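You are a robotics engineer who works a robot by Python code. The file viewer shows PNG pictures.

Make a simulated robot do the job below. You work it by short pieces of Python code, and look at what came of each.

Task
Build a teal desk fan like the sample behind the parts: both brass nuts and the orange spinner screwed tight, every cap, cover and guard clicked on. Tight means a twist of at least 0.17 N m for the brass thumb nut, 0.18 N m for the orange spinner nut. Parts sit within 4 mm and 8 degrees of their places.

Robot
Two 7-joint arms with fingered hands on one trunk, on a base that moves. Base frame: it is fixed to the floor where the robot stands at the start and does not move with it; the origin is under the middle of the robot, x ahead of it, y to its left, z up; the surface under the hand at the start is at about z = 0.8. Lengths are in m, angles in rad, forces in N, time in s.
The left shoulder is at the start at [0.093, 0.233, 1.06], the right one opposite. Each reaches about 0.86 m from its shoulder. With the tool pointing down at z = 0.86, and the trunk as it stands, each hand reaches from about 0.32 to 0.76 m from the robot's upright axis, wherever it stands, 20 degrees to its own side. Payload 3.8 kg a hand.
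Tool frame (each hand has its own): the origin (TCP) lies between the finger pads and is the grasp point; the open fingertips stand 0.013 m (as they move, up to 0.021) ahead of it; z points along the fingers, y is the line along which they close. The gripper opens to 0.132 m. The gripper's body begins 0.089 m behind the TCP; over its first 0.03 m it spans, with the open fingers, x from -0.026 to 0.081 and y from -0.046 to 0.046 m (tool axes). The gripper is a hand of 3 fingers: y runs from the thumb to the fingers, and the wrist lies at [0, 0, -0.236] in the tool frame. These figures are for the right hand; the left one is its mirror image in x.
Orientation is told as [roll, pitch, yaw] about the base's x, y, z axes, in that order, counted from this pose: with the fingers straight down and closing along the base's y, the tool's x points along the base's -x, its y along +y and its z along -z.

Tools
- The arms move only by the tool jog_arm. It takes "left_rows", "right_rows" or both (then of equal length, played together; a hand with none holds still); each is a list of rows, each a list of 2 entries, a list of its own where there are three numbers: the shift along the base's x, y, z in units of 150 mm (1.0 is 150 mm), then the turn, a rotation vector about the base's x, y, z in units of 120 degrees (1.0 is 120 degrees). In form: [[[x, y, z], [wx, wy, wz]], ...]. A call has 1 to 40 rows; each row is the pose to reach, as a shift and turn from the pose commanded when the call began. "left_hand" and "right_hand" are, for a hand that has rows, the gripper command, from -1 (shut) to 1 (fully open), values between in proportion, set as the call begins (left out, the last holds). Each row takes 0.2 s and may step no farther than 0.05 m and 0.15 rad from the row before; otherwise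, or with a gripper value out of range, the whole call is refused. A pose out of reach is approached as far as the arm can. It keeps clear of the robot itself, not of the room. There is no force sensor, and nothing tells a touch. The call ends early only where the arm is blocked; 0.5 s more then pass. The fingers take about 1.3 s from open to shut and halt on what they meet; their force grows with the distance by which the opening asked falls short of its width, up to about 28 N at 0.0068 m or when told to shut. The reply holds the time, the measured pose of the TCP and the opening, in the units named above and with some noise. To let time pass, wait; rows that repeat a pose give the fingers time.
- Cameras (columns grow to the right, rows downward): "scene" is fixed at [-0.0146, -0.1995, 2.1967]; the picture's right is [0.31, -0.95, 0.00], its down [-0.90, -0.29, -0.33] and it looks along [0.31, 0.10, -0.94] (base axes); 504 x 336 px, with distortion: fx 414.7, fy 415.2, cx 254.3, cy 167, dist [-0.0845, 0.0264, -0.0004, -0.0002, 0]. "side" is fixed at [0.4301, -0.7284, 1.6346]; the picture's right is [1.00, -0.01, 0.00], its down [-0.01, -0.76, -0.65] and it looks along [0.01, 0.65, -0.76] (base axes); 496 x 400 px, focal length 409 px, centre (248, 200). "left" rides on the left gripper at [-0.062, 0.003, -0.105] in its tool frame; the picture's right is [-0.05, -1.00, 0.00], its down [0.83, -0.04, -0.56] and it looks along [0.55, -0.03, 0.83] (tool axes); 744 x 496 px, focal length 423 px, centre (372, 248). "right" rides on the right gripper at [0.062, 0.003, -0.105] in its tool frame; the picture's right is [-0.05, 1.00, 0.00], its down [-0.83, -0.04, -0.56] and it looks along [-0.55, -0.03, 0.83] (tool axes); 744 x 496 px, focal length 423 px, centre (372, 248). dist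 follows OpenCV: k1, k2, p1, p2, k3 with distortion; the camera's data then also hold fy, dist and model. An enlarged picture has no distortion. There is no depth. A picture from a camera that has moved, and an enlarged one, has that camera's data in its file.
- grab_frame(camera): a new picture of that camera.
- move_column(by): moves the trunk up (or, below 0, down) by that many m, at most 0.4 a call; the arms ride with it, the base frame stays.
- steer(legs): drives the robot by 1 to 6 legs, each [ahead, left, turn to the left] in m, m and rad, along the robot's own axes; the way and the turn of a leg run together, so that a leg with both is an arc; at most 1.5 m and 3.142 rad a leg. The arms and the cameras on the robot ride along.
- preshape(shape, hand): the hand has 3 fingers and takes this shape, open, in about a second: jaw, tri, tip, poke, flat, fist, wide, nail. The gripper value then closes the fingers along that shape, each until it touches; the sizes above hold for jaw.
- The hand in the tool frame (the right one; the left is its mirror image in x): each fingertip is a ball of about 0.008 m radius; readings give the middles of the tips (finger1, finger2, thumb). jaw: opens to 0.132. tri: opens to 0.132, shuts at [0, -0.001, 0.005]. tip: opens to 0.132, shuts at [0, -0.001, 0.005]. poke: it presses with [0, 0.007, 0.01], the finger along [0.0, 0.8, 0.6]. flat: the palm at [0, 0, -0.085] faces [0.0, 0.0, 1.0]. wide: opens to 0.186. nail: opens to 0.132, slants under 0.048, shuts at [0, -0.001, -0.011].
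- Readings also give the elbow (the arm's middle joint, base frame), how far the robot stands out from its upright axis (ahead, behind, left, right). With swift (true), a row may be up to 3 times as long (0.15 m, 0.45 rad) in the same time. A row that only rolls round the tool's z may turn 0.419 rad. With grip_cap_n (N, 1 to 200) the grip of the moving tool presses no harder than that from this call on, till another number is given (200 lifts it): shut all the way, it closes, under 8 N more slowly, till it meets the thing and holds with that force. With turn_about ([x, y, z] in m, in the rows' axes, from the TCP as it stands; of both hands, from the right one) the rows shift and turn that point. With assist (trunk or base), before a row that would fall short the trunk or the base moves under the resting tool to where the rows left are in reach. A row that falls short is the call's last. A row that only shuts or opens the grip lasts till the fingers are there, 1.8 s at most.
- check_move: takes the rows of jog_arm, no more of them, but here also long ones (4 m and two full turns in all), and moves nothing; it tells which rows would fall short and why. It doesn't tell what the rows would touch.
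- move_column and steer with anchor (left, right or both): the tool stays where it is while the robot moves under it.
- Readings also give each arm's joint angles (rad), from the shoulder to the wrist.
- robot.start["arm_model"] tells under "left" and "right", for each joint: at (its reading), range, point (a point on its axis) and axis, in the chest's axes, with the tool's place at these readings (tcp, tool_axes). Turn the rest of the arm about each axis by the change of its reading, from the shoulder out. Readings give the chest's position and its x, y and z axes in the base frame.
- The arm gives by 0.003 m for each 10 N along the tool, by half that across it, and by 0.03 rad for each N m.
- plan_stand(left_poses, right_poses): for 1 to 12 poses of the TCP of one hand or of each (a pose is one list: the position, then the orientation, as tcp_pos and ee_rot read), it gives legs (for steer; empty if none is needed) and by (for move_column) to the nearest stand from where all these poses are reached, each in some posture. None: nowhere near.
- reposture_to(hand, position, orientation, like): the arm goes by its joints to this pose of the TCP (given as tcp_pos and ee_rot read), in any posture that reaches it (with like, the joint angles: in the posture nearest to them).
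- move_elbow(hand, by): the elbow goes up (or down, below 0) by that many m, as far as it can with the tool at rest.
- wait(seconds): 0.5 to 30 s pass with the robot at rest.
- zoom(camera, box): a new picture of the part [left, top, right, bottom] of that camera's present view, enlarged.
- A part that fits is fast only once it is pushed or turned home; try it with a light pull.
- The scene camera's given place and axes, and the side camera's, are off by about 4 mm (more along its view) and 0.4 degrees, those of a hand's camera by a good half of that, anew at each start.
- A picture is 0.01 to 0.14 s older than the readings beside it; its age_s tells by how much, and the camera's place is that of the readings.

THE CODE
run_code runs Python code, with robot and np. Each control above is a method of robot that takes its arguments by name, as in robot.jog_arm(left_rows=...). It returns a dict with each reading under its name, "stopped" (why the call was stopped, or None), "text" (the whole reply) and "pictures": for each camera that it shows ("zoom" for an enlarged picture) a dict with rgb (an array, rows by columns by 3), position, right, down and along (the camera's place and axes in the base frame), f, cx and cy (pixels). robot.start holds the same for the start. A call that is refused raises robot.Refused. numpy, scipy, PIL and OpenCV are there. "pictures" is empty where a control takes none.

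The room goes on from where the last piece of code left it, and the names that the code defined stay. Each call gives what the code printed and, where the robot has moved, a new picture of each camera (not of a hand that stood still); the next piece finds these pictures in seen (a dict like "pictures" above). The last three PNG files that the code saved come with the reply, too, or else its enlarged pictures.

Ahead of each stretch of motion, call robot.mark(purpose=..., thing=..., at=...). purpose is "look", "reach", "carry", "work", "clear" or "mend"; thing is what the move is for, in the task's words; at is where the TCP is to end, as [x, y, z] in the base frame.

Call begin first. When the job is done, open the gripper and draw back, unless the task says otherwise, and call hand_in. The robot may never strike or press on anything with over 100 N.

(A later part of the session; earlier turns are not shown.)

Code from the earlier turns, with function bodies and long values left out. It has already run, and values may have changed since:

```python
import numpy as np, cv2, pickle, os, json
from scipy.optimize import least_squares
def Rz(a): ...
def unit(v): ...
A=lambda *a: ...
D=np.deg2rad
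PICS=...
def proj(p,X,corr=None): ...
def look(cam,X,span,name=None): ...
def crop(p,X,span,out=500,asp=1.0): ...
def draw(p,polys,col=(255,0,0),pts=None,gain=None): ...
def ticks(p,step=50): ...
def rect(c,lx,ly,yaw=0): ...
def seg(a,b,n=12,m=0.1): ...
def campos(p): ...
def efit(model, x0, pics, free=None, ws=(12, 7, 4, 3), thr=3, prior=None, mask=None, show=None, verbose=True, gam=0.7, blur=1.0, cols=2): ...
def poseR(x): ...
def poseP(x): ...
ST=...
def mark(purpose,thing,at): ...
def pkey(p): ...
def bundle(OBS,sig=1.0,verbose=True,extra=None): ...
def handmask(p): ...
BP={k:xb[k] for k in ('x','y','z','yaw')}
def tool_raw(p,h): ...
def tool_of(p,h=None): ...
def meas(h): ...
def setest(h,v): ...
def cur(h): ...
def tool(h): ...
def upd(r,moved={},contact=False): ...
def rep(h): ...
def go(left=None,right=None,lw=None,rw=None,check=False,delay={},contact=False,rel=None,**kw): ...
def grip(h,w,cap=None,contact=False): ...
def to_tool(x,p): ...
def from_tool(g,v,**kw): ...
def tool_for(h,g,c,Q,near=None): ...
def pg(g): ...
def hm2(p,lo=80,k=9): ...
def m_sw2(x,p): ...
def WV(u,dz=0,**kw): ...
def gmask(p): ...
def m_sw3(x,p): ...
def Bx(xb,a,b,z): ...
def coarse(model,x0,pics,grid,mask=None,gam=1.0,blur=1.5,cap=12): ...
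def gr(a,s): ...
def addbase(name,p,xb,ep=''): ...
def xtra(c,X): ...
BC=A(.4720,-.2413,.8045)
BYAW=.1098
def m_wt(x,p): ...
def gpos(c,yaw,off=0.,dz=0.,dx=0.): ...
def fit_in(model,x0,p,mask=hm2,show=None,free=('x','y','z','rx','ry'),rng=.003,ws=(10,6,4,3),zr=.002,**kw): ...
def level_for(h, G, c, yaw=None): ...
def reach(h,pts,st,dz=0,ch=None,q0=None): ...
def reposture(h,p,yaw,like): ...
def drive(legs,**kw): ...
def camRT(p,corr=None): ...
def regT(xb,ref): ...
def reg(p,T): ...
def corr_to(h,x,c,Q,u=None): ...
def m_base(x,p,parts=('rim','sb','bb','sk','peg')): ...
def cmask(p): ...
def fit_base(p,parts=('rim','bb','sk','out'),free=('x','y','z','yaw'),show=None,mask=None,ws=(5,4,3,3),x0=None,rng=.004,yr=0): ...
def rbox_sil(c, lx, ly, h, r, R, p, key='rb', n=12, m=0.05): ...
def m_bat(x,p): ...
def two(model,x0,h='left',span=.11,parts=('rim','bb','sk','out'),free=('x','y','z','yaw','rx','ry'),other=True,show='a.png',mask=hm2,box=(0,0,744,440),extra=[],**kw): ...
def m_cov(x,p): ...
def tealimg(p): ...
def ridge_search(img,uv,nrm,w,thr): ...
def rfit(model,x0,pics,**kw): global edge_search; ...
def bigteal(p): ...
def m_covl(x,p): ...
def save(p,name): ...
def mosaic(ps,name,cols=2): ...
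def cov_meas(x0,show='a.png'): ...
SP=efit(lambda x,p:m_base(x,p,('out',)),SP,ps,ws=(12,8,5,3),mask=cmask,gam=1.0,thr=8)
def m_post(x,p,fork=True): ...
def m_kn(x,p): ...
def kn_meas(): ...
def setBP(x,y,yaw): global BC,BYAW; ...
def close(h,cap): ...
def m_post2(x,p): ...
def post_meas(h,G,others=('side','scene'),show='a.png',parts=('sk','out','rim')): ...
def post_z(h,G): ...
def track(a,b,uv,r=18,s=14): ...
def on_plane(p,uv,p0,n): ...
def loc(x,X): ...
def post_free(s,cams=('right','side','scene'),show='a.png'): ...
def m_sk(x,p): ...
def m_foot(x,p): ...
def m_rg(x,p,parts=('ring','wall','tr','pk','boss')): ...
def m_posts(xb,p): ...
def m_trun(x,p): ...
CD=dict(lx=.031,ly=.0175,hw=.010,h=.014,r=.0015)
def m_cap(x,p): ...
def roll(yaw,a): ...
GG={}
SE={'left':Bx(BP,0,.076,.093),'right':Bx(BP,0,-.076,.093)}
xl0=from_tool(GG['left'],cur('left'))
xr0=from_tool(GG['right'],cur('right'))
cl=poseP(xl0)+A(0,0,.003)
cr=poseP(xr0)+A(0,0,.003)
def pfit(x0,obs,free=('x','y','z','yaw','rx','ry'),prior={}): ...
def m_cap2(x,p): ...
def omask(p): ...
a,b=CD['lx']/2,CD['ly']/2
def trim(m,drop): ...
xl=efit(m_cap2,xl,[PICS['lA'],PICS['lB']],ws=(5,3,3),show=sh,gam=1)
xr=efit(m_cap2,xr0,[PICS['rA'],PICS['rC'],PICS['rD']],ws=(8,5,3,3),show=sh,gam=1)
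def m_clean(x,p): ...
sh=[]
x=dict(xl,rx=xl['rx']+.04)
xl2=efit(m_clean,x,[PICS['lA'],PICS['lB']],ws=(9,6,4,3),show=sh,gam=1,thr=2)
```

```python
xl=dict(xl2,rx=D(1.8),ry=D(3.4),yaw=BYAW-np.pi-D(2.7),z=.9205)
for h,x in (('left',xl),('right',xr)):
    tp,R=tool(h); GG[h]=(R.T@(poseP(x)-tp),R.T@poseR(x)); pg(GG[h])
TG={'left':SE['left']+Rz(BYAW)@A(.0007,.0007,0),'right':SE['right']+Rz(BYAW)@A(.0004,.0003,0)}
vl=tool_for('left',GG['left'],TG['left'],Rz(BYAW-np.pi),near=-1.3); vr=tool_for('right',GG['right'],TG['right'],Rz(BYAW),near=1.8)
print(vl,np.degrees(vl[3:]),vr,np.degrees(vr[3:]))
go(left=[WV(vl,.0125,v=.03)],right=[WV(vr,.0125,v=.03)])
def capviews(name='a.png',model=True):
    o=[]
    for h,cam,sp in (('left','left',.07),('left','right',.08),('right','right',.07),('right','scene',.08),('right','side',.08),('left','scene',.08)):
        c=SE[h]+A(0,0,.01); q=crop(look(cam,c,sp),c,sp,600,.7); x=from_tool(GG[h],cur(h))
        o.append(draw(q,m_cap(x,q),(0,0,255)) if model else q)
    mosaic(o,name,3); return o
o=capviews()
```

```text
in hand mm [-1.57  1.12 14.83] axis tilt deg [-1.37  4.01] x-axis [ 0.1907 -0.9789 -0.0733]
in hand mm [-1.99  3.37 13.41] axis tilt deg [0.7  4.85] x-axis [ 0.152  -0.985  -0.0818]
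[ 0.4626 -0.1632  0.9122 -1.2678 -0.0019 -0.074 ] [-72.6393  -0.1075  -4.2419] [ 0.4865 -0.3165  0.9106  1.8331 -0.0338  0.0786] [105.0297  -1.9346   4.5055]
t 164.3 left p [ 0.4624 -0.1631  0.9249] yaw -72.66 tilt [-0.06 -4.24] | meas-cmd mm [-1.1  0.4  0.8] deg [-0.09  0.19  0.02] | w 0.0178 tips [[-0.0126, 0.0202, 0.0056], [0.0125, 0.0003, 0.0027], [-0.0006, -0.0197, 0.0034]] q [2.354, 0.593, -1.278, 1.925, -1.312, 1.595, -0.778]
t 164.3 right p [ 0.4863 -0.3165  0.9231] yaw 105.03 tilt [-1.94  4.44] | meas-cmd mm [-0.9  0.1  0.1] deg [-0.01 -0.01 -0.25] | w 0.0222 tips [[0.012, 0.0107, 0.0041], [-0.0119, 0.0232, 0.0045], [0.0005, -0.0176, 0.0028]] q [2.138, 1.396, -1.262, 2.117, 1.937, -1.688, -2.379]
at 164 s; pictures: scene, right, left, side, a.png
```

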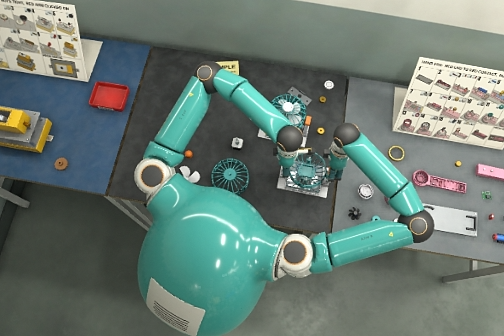

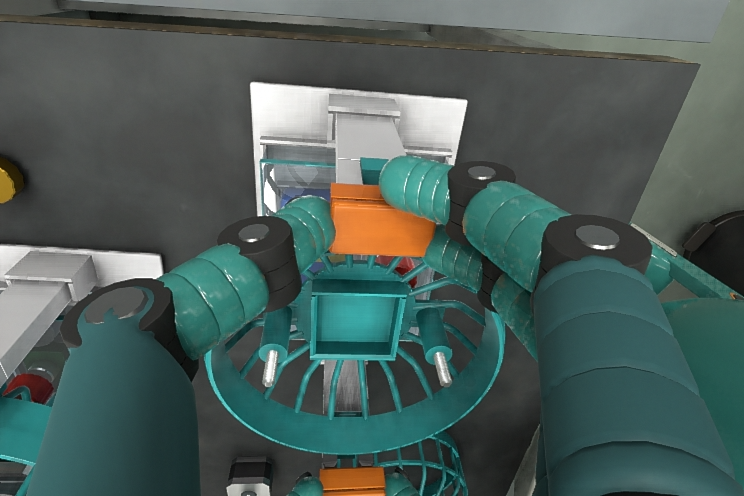

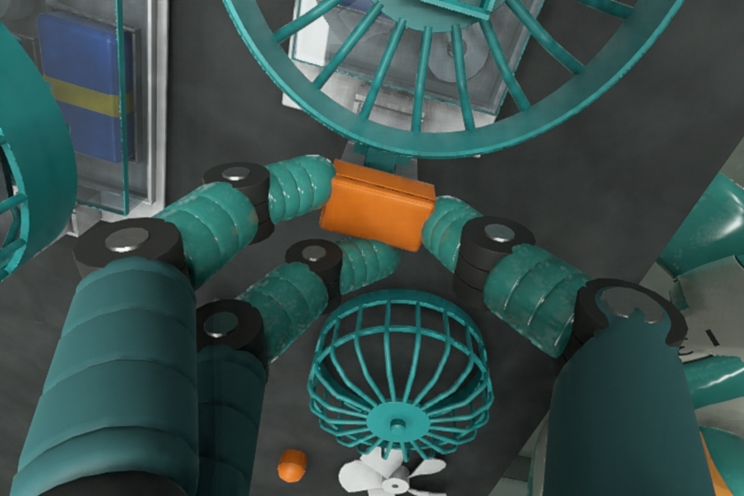

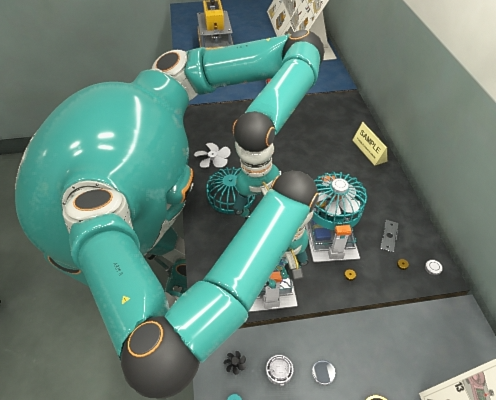

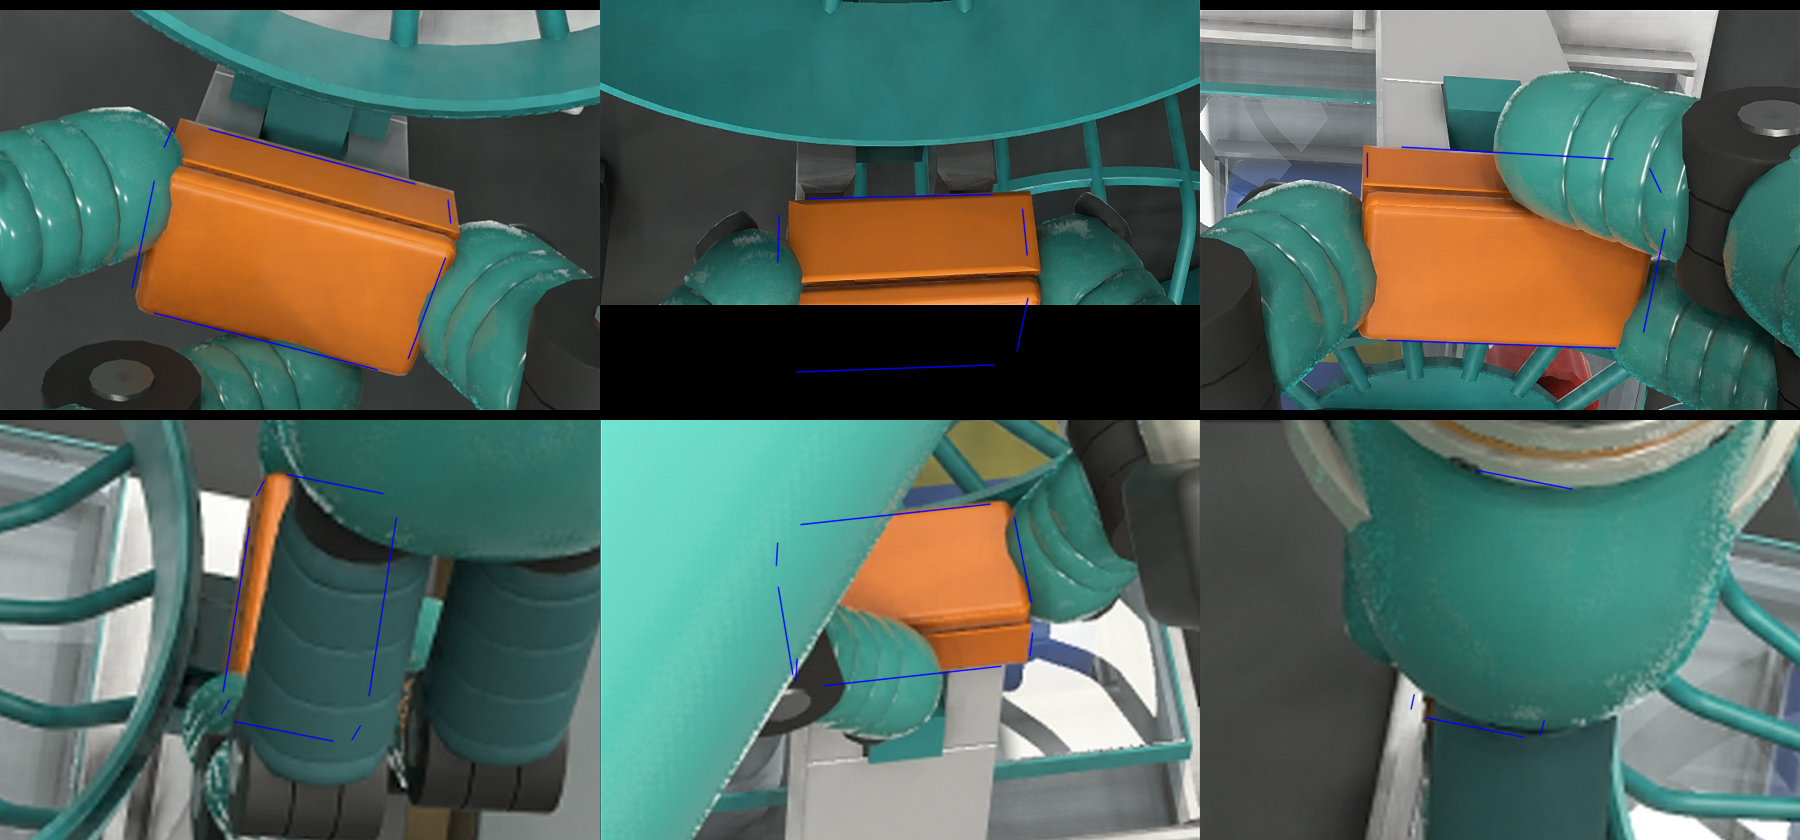

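```python
vl=ST['cmd']['left'].copy(); vr=ST['cmd']['right'].copy(); vl[2]-=.0125; vr[2]-=.0125
vl[:3]+=Rz(BYAW)@A(.0012,0,0); vr[:3]+=Rz(BYAW)@A(.0003,0,0)
mark('work','orange post caps',vl)
go(left=[WV(vl,.0115,v=.01,r=.001),WV(vl,.005,v=.015)],right=[WV(vr,.0115,v=.01,r=.001),WV(vr,.005,v=.015)],contact=True)
o=capviews()
```

```text
t 165.3 left p [ 0.4637 -0.1623  0.9173] yaw -72.81 tilt [ 0.06 -4.15] | meas-cmd mm [ 0.1  0.7 -0. ] deg [-0.15  0.12  0.09] | w 0.0181 tips [[-0.0126, 0.0202, 0.0056], [0.0116, 0.0015, 0.0033], [-0.0006, -0.0197, 0.0034]] q [2.339, 0.595, -1.288, 1.93, -1.33, 1.587, -0.78]
t 165.3 right p [ 0.4874 -0.3163  0.9158] yaw 104.95 tilt [-1.85  4.29] | meas-cmd mm [0.8 0.2 0.1] deg [-0.08  0.09 -0.15] | w 0.0221 tips [[0.012, 0.0107, 0.0041], [-0.0119, 0.0232, 0.0045], [0.0005, -0.0176, 0.0028]] q [2.14, 1.398, -1.295, 2.128, 1.925, -1.66, -2.381]
at 165 s; pictures: scene, right, left, side, a.png
```

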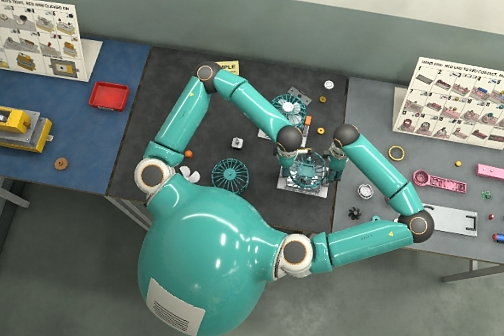

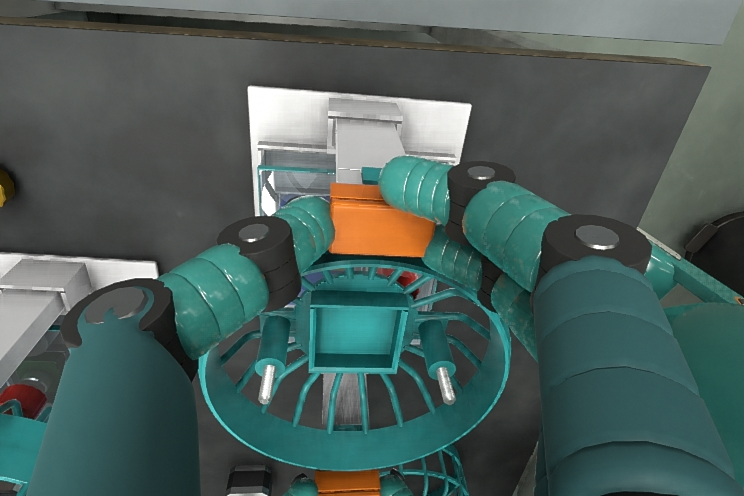

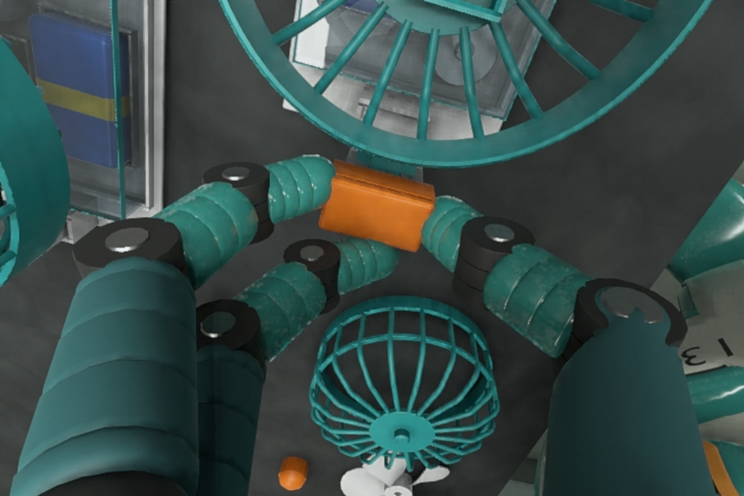

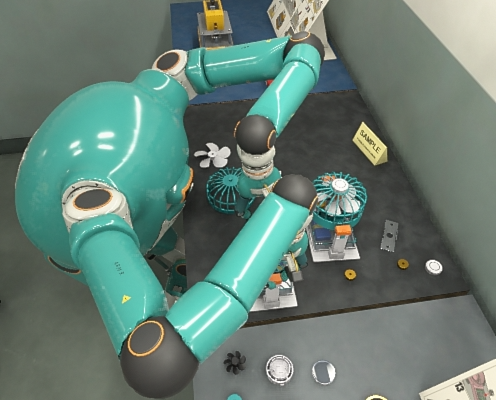

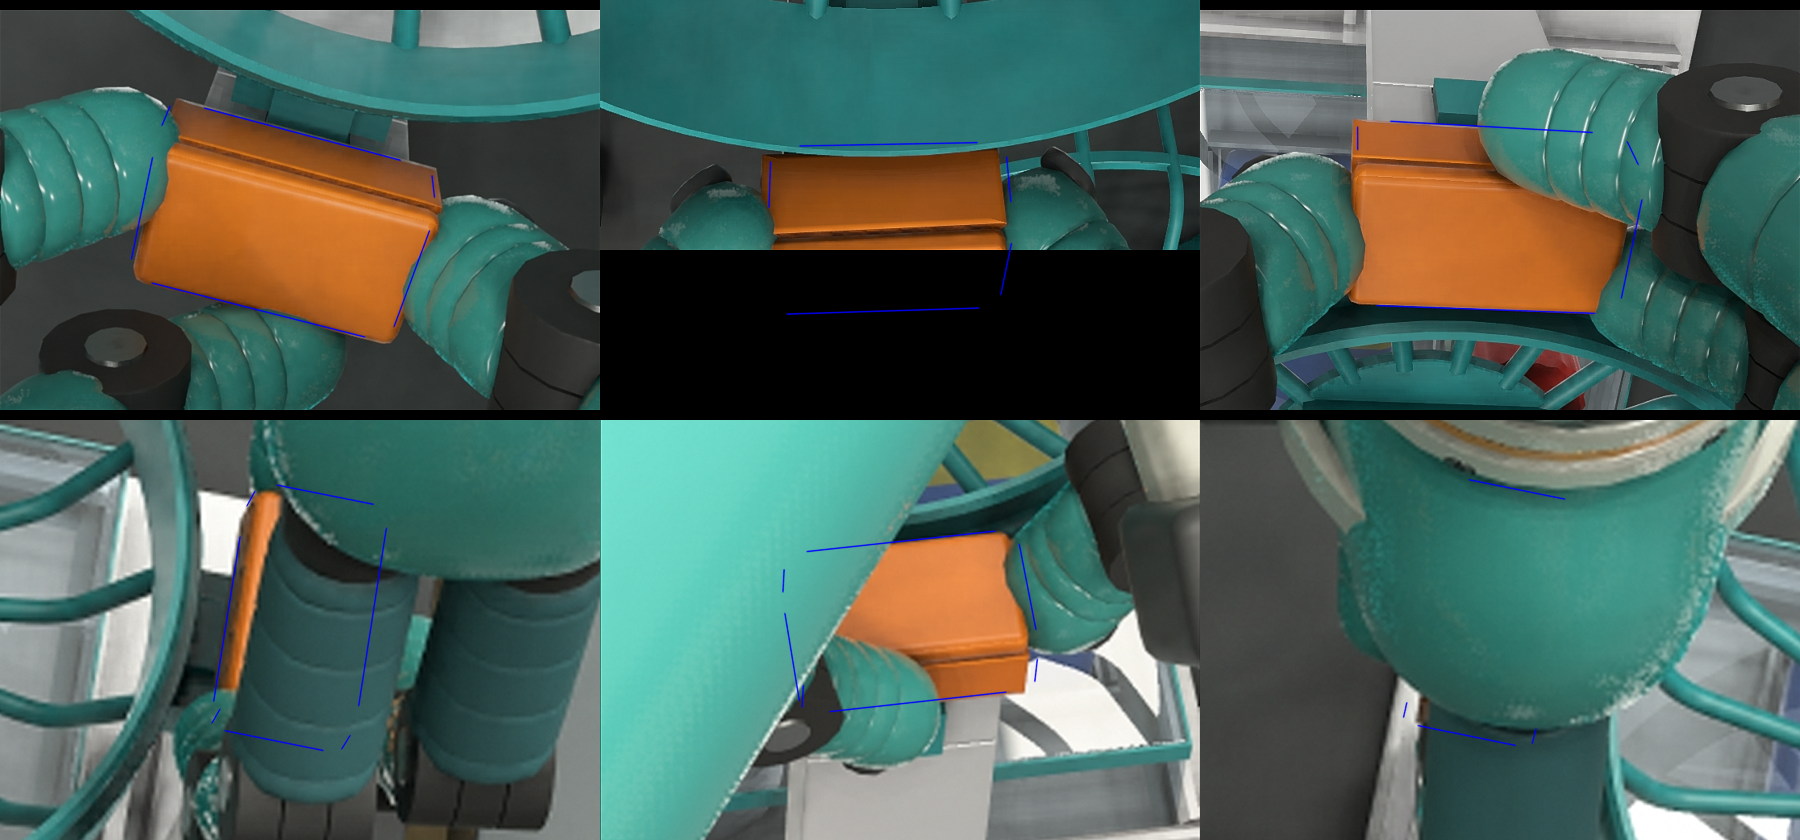

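```python
go(left=[WV(vl,-.007,v=.015)],right=[WV(vr,-.007,v=.015)],contact=True)
print(cur('left')-vl,cur('right')-vr)
o=capviews(); PICS['capP']=o
```

```text
t 166.6 left p [ 0.463  -0.1624  0.9109] yaw -72.77 tilt [-0.34 -4.28] | meas-cmd mm [-0.5  0.6  5.6] deg [-0.11 -0.29 -0.04] | w 0.0192 tips [[-0.0123, 0.021, 0.0039], [0.0116, 0.0015, 0.0033], [-0.0006, -0.0197, 0.0034]] q [2.325, 0.592, -1.297, 1.941, -1.349, 1.574, -0.773]
t 166.6 right p [ 0.4863 -0.3156  0.9105] yaw 104.97 tilt [-1.69  3.95] | meas-cmd mm [-0.3  0.9  6.9] deg [-0.06  0.25 -0.49] | w 0.0229 tips [[0.012, 0.0107, 0.0041], [-0.0115, 0.0228, 0.0044], [0.0002, -0.0167, 0.002]] q [2.124, 1.396, -1.295, 2.131, 1.908, -1.648, -2.381]
[-0.0005  0.0006 -0.0014 -0.0019 -0.005  -0.0007] [-0.0003  0.0009 -0.0001 -0.001   0.0043 -0.0086]
at 167 s; pictures: scene, right, left, side, a.png
```

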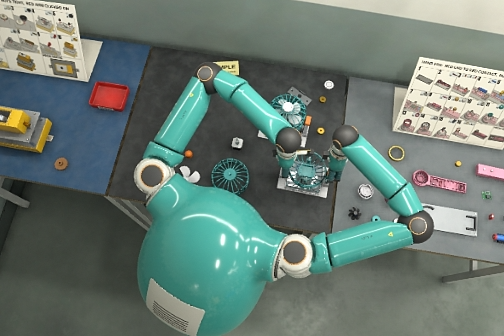

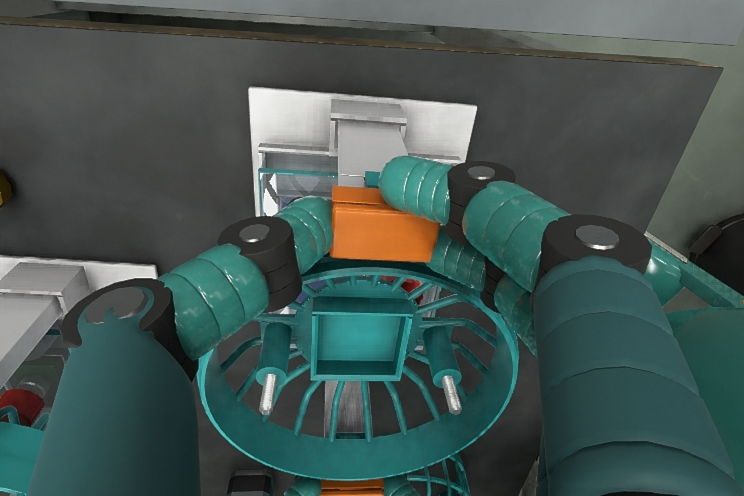

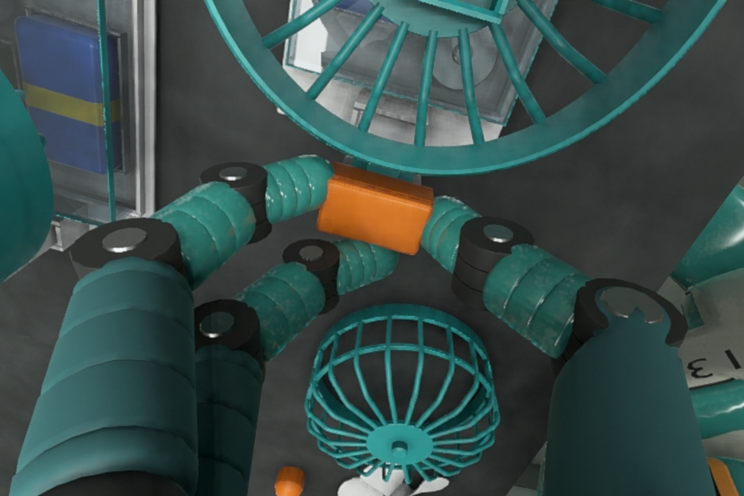

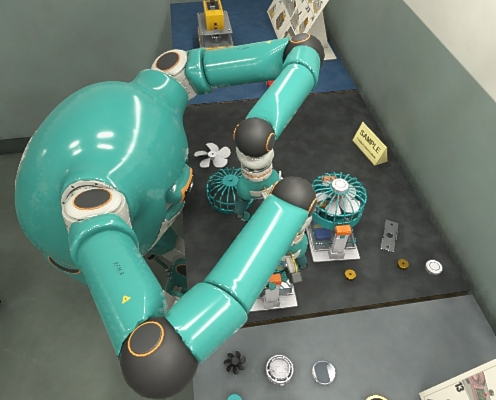

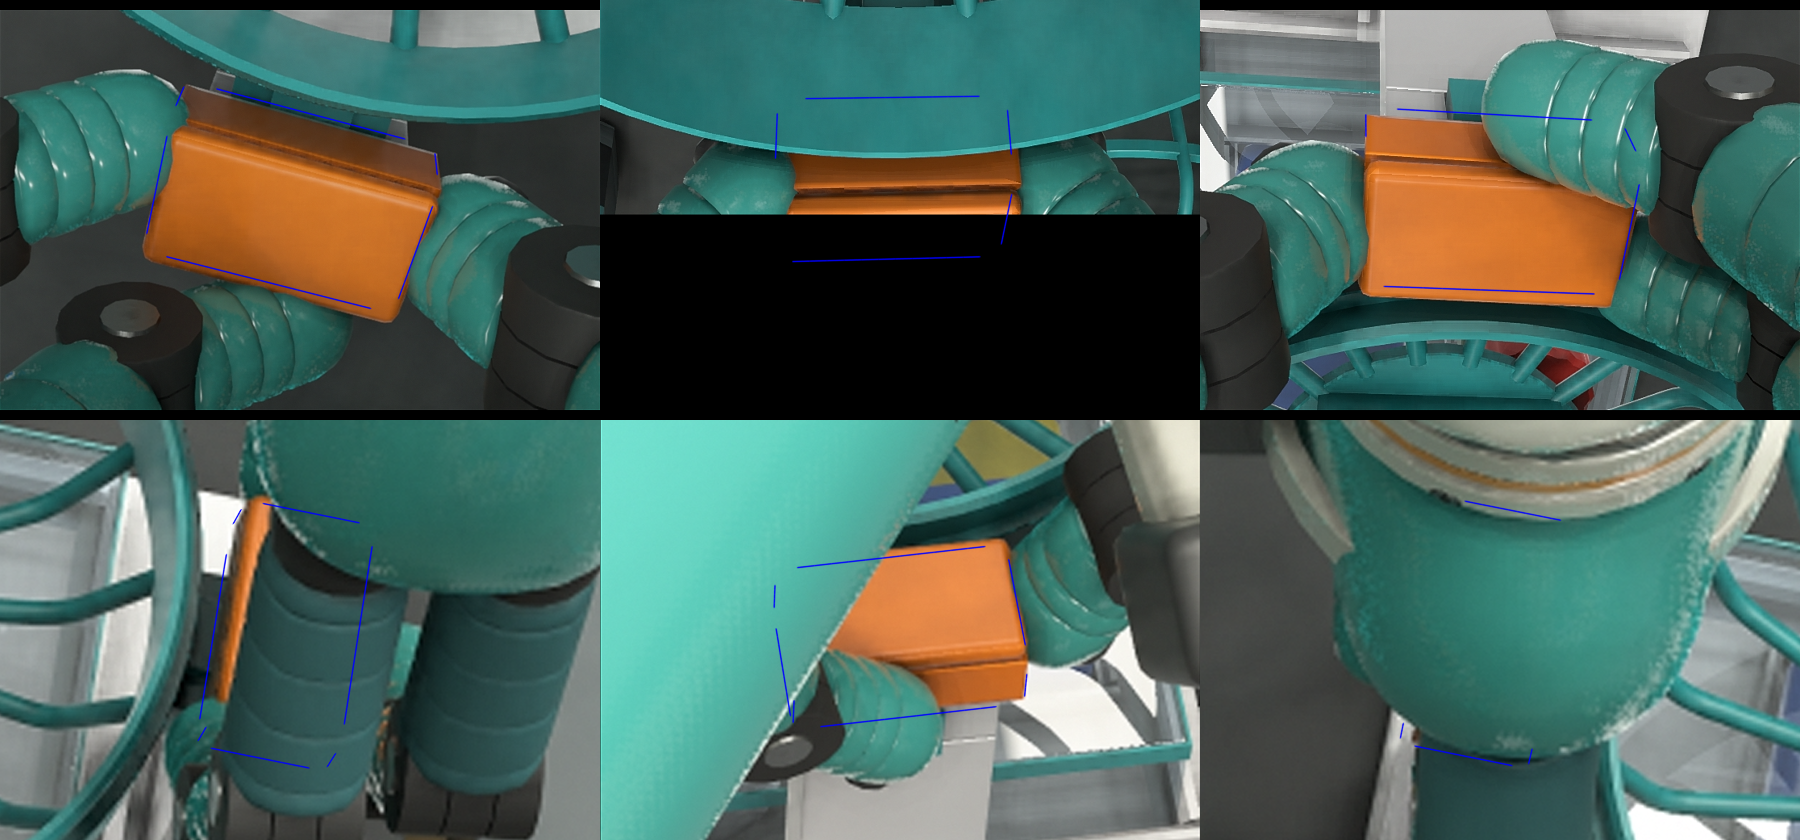

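```python
sc=Bx(SP,0,.076,.09); oc=Bx(BP,0,-.076,.09)
qs=crop(look('side',sc,.06),sc,.06,800,.8); qo=crop(look('side',oc,.06),oc,.06,800,.8); qr=look('right',oc,.06); qr2=look('right',sc,.08)
PICS.update(qs=qs,qo=qo,qr=qr,qr2=qr2)
mosaic([ticks(q) for q in (qs,qo,qr,qr2)],'a.png')
```

```text
at 167 s; pictures: a.png
```

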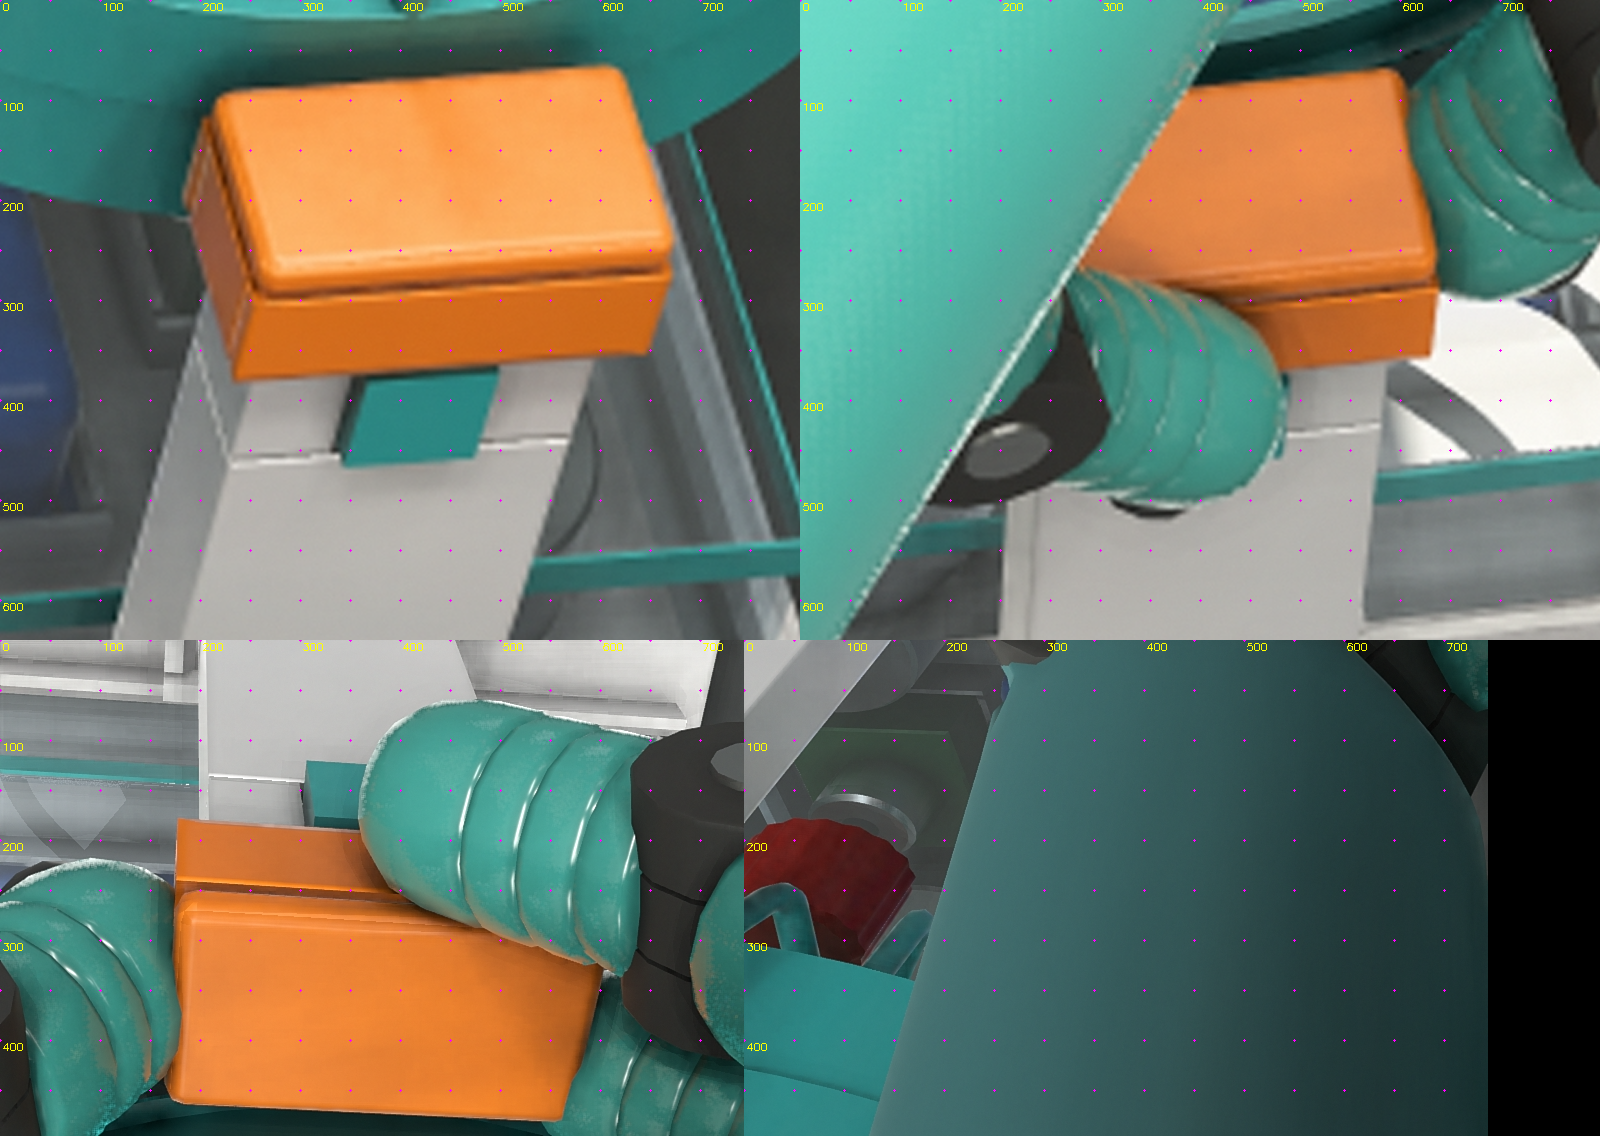

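```python
def gap(p,xb,s,uv_seam,uv_cap):
    n=Rz(xb['yaw'])@A(0,s,0); P0=Bx(xb,0,s*.082,.08); a_=on_plane(p,uv_seam,P0,n); b_=on_plane(p,uv_cap,P0+n*.0027,n); return round((a_[2]-xb['z'])*1000,2),round((b_[2]-a_[2])*1000,2)
print('sample',gap(qs,SP,1,(530,442),(560,359)),gap(qs,SP,1,(280,459),(300,376)))
print('ours side',gap(qo,BP,-1,(535,429),(545,364)),'right',gap(qr,BP,-1,(255,138),(255,184)))
```

```text
sample (np.float64(81.45), np.float64(14.54)) (np.float64(81.59), np.float64(14.62))
ours side (np.float64(82.06), np.float64(14.89)) right (np.float64(83.28), np.float64(14.71))
at 167 s; pictures: none, as the robot has not moved
```

```python
b0=look('side',Bx(BP,0,-.076,.05),.16); c0_=look('scene',BC+A(0,0,.06),.24)
go(left=[WV(vl,.004,v=.02)],right=[WV(vr,.005,v=.02)],contact=True)
b1=look('side',Bx(BP,0,-.076,.05),.16); c1_=look('scene',BC+A(0,0,.06),.24)
o=capviews('b.png',False)
mosaic([b0,b1,c0_,c1_],'a.png')
```

```text
t 167.8 left p [ 0.4633 -0.1615  0.9153] yaw -72.73 tilt [ 0.11 -4.09] | meas-cmd mm [-0.3  1.4 -1. ] deg [-0.07  0.17  0.15] | w 0.019 tips [[-0.0123, 0.021, 0.0039], [0.0116, 0.0012, 0.004], [-0.0006, -0.0197, 0.0034]] q [2.332, 0.593, -1.288, 1.936, -1.333, 1.585, -0.777]
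t 167.8 right p [ 0.486  -0.3166  0.9147] yaw 105.01 tilt [-1.88  4.06] | meas-cmd mm [-0.6 -0.1 -1. ] deg [-0.02  0.06 -0.39] | w 0.0228 tips [[0.012, 0.0107, 0.0041], [-0.0115, 0.0228, 0.0044], [0.0002, -0.0174, 0.0032]] q [2.131, 1.398, -1.285, 2.129, 1.92, -1.662, -2.379]
at 168 s; pictures: scene, right, left, side, b.png, a.png
```

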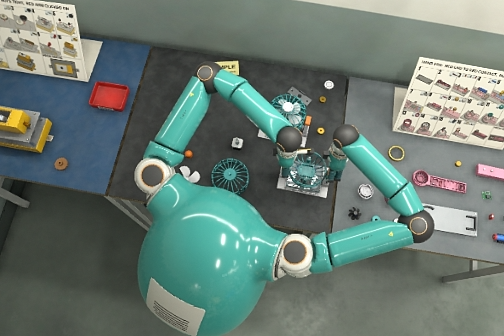

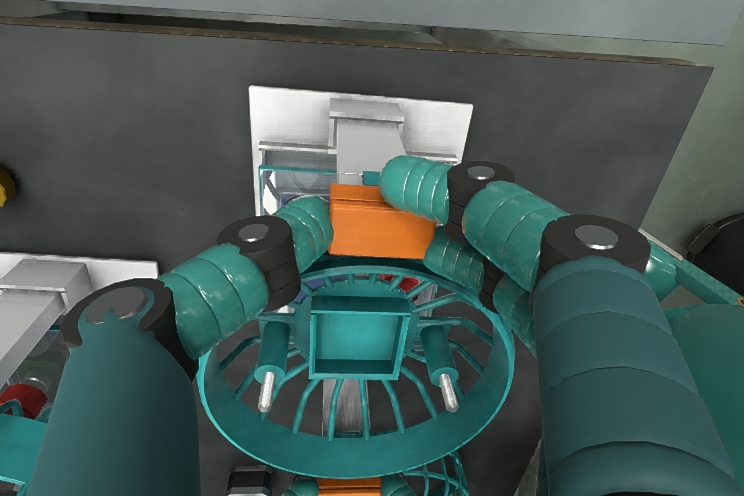

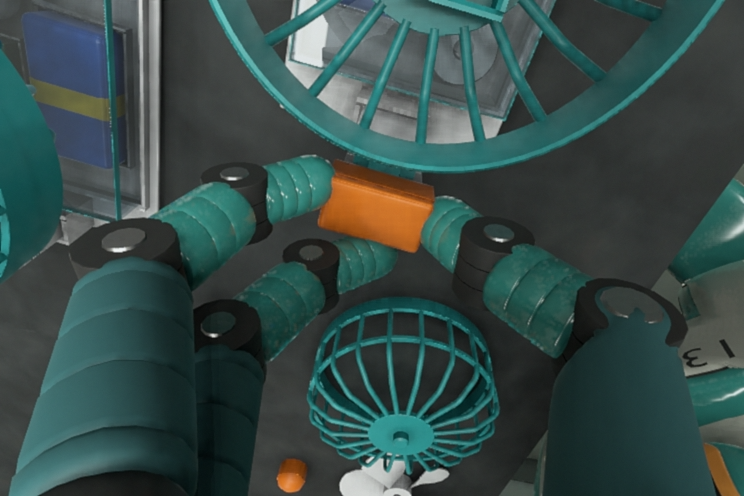

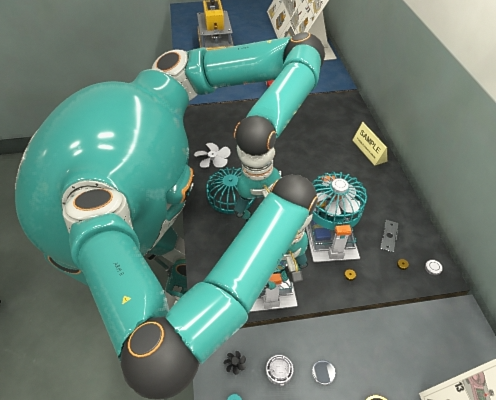

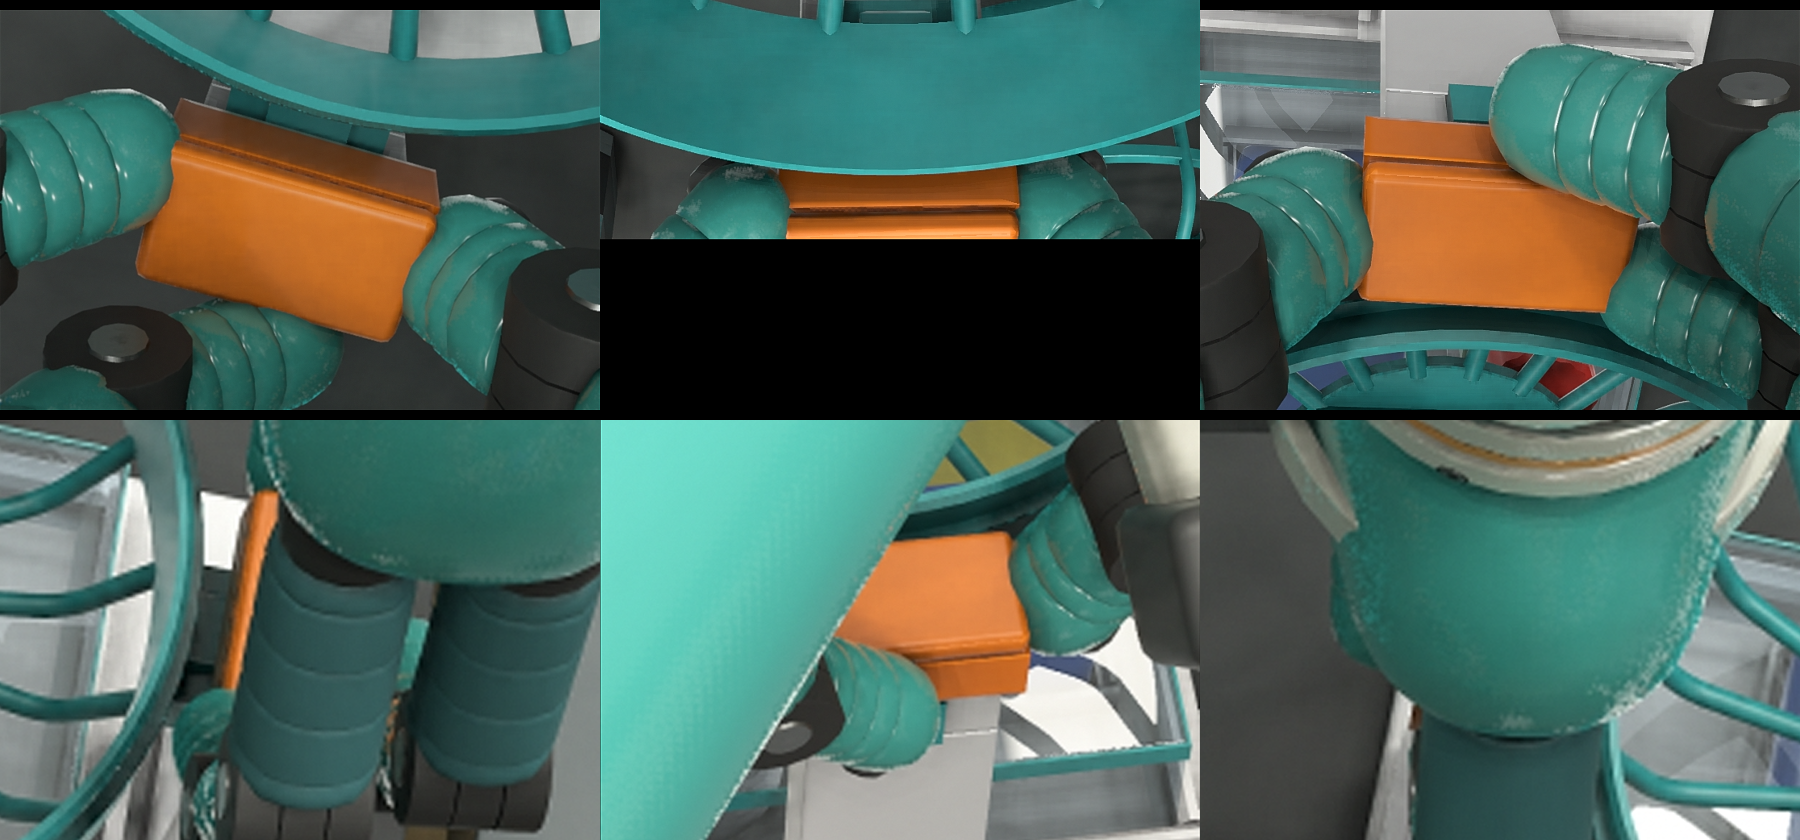

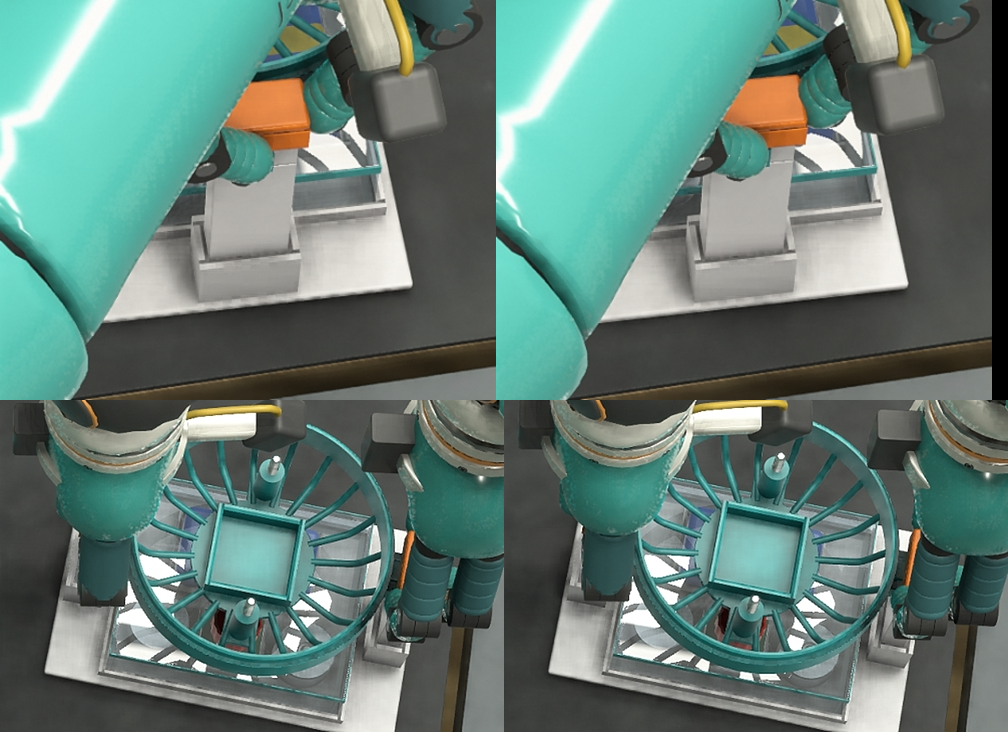

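```python
qo2=crop(look('side',oc,.06),oc,.06,800,.8)
print('side: cap',track(qo,qo2,(610,300),30,30),'seam',track(qo,qo2,(570,427),14,20))
print('scene: guard',track(c0_,c1_,(225,107),12),track(c0_,c1_,(275,68),12),track(c0_,c1_,(290,206),12),'base',track(c0_,c1_,(50,268),12))
mosaic([qo,qo2,PICS['capP'][0],o[0]],'a.png')
```

```text
side: cap [ 2.01 12.69  0.82] seam [  3.25 -12.35   0.91]
scene: guard [ 0.14 -2.47  0.91] [ 0.51 -2.77  0.93] [-0.13 -2.02  0.86] base [-0.06 -0.13  1.  ]
at 168 s; pictures: a.png
```

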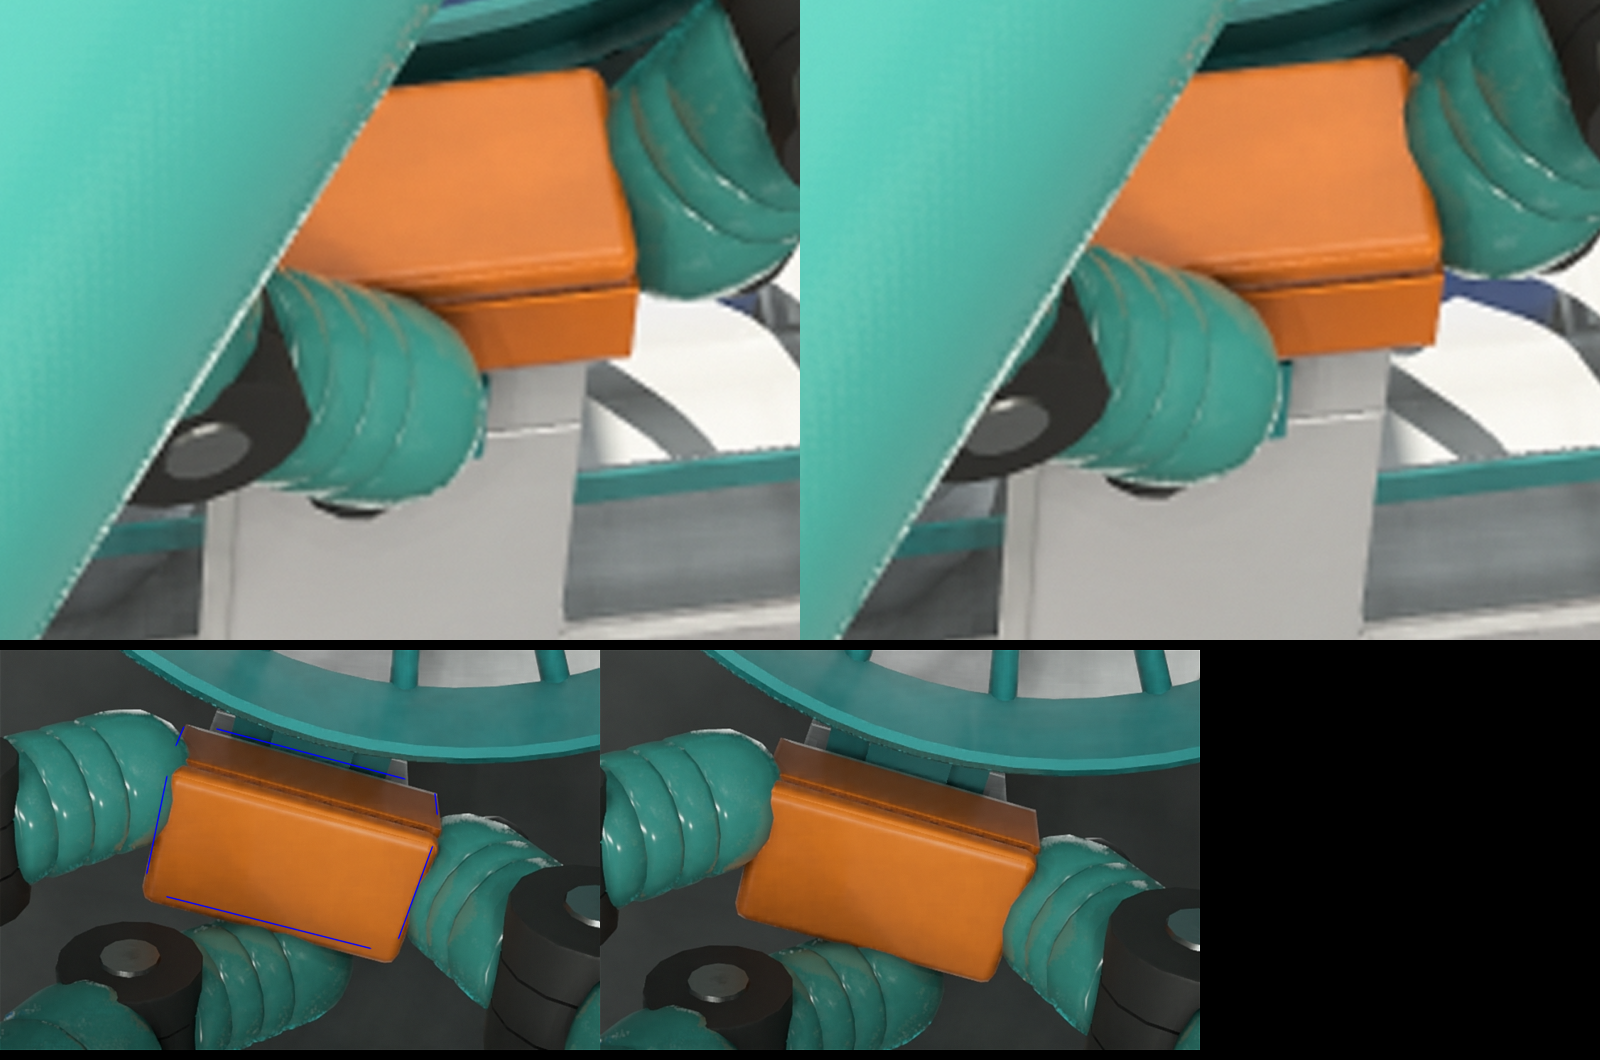

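```python
pa_=look('left',SE['left'],.07)
go(left=[WV(vl,.008,v=.02)],right=[WV(vr,.008,v=.02)],contact=True)
pb_=look('left',SE['left'],.07); qo3=crop(look('side',oc,.06),oc,.06,800,.8); c2_=look('scene',BC+A(0,0,.06),.24)
print('scene: guard',track(c1_,c2_,(225,105),12),track(c1_,c2_,(275,66),12),track(c1_,c2_,(290,204),12),'base',track(c1_,c2_,(50,268),12))
mosaic([ticks(pa_),ticks(pb_),qo2,qo3],'a.png')
```

```text
t 168.5 left p [ 0.463  -0.1641  0.9203] yaw -72.68 tilt [ 0.1  -4.05] | meas-cmd mm [-0.5 -1.1 -0.1] deg [-0.02  0.16  0.19] | w 0.019 tips [[-0.0123, 0.021, 0.0039], [0.0116, 0.0012, 0.004], [-0.0006, -0.0197, 0.0034]] q [2.339, 0.595, -1.281, 1.927, -1.325, 1.593, -0.782]
t 168.5 right p [ 0.4871 -0.3167  0.9185] yaw 105.05 tilt [-1.85  4.19] | meas-cmd mm [ 0.5 -0.2 -0.1] deg [ 0.03  0.08 -0.26] | w 0.0228 tips [[0.012, 0.0107, 0.0041], [-0.0115, 0.0228, 0.0044], [0.0002, -0.0174, 0.0032]] q [2.136, 1.396, -1.281, 2.124, 1.927, -1.669, -2.379]
scene: guard [ 2.15 -3.22  0.91] [ 2.84 -3.44  0.95] [ 2.39 -2.47  0.79] base [ 0.03 -0.14  1.  ]
at 169 s; pictures: scene, right, left, side, a.png
```

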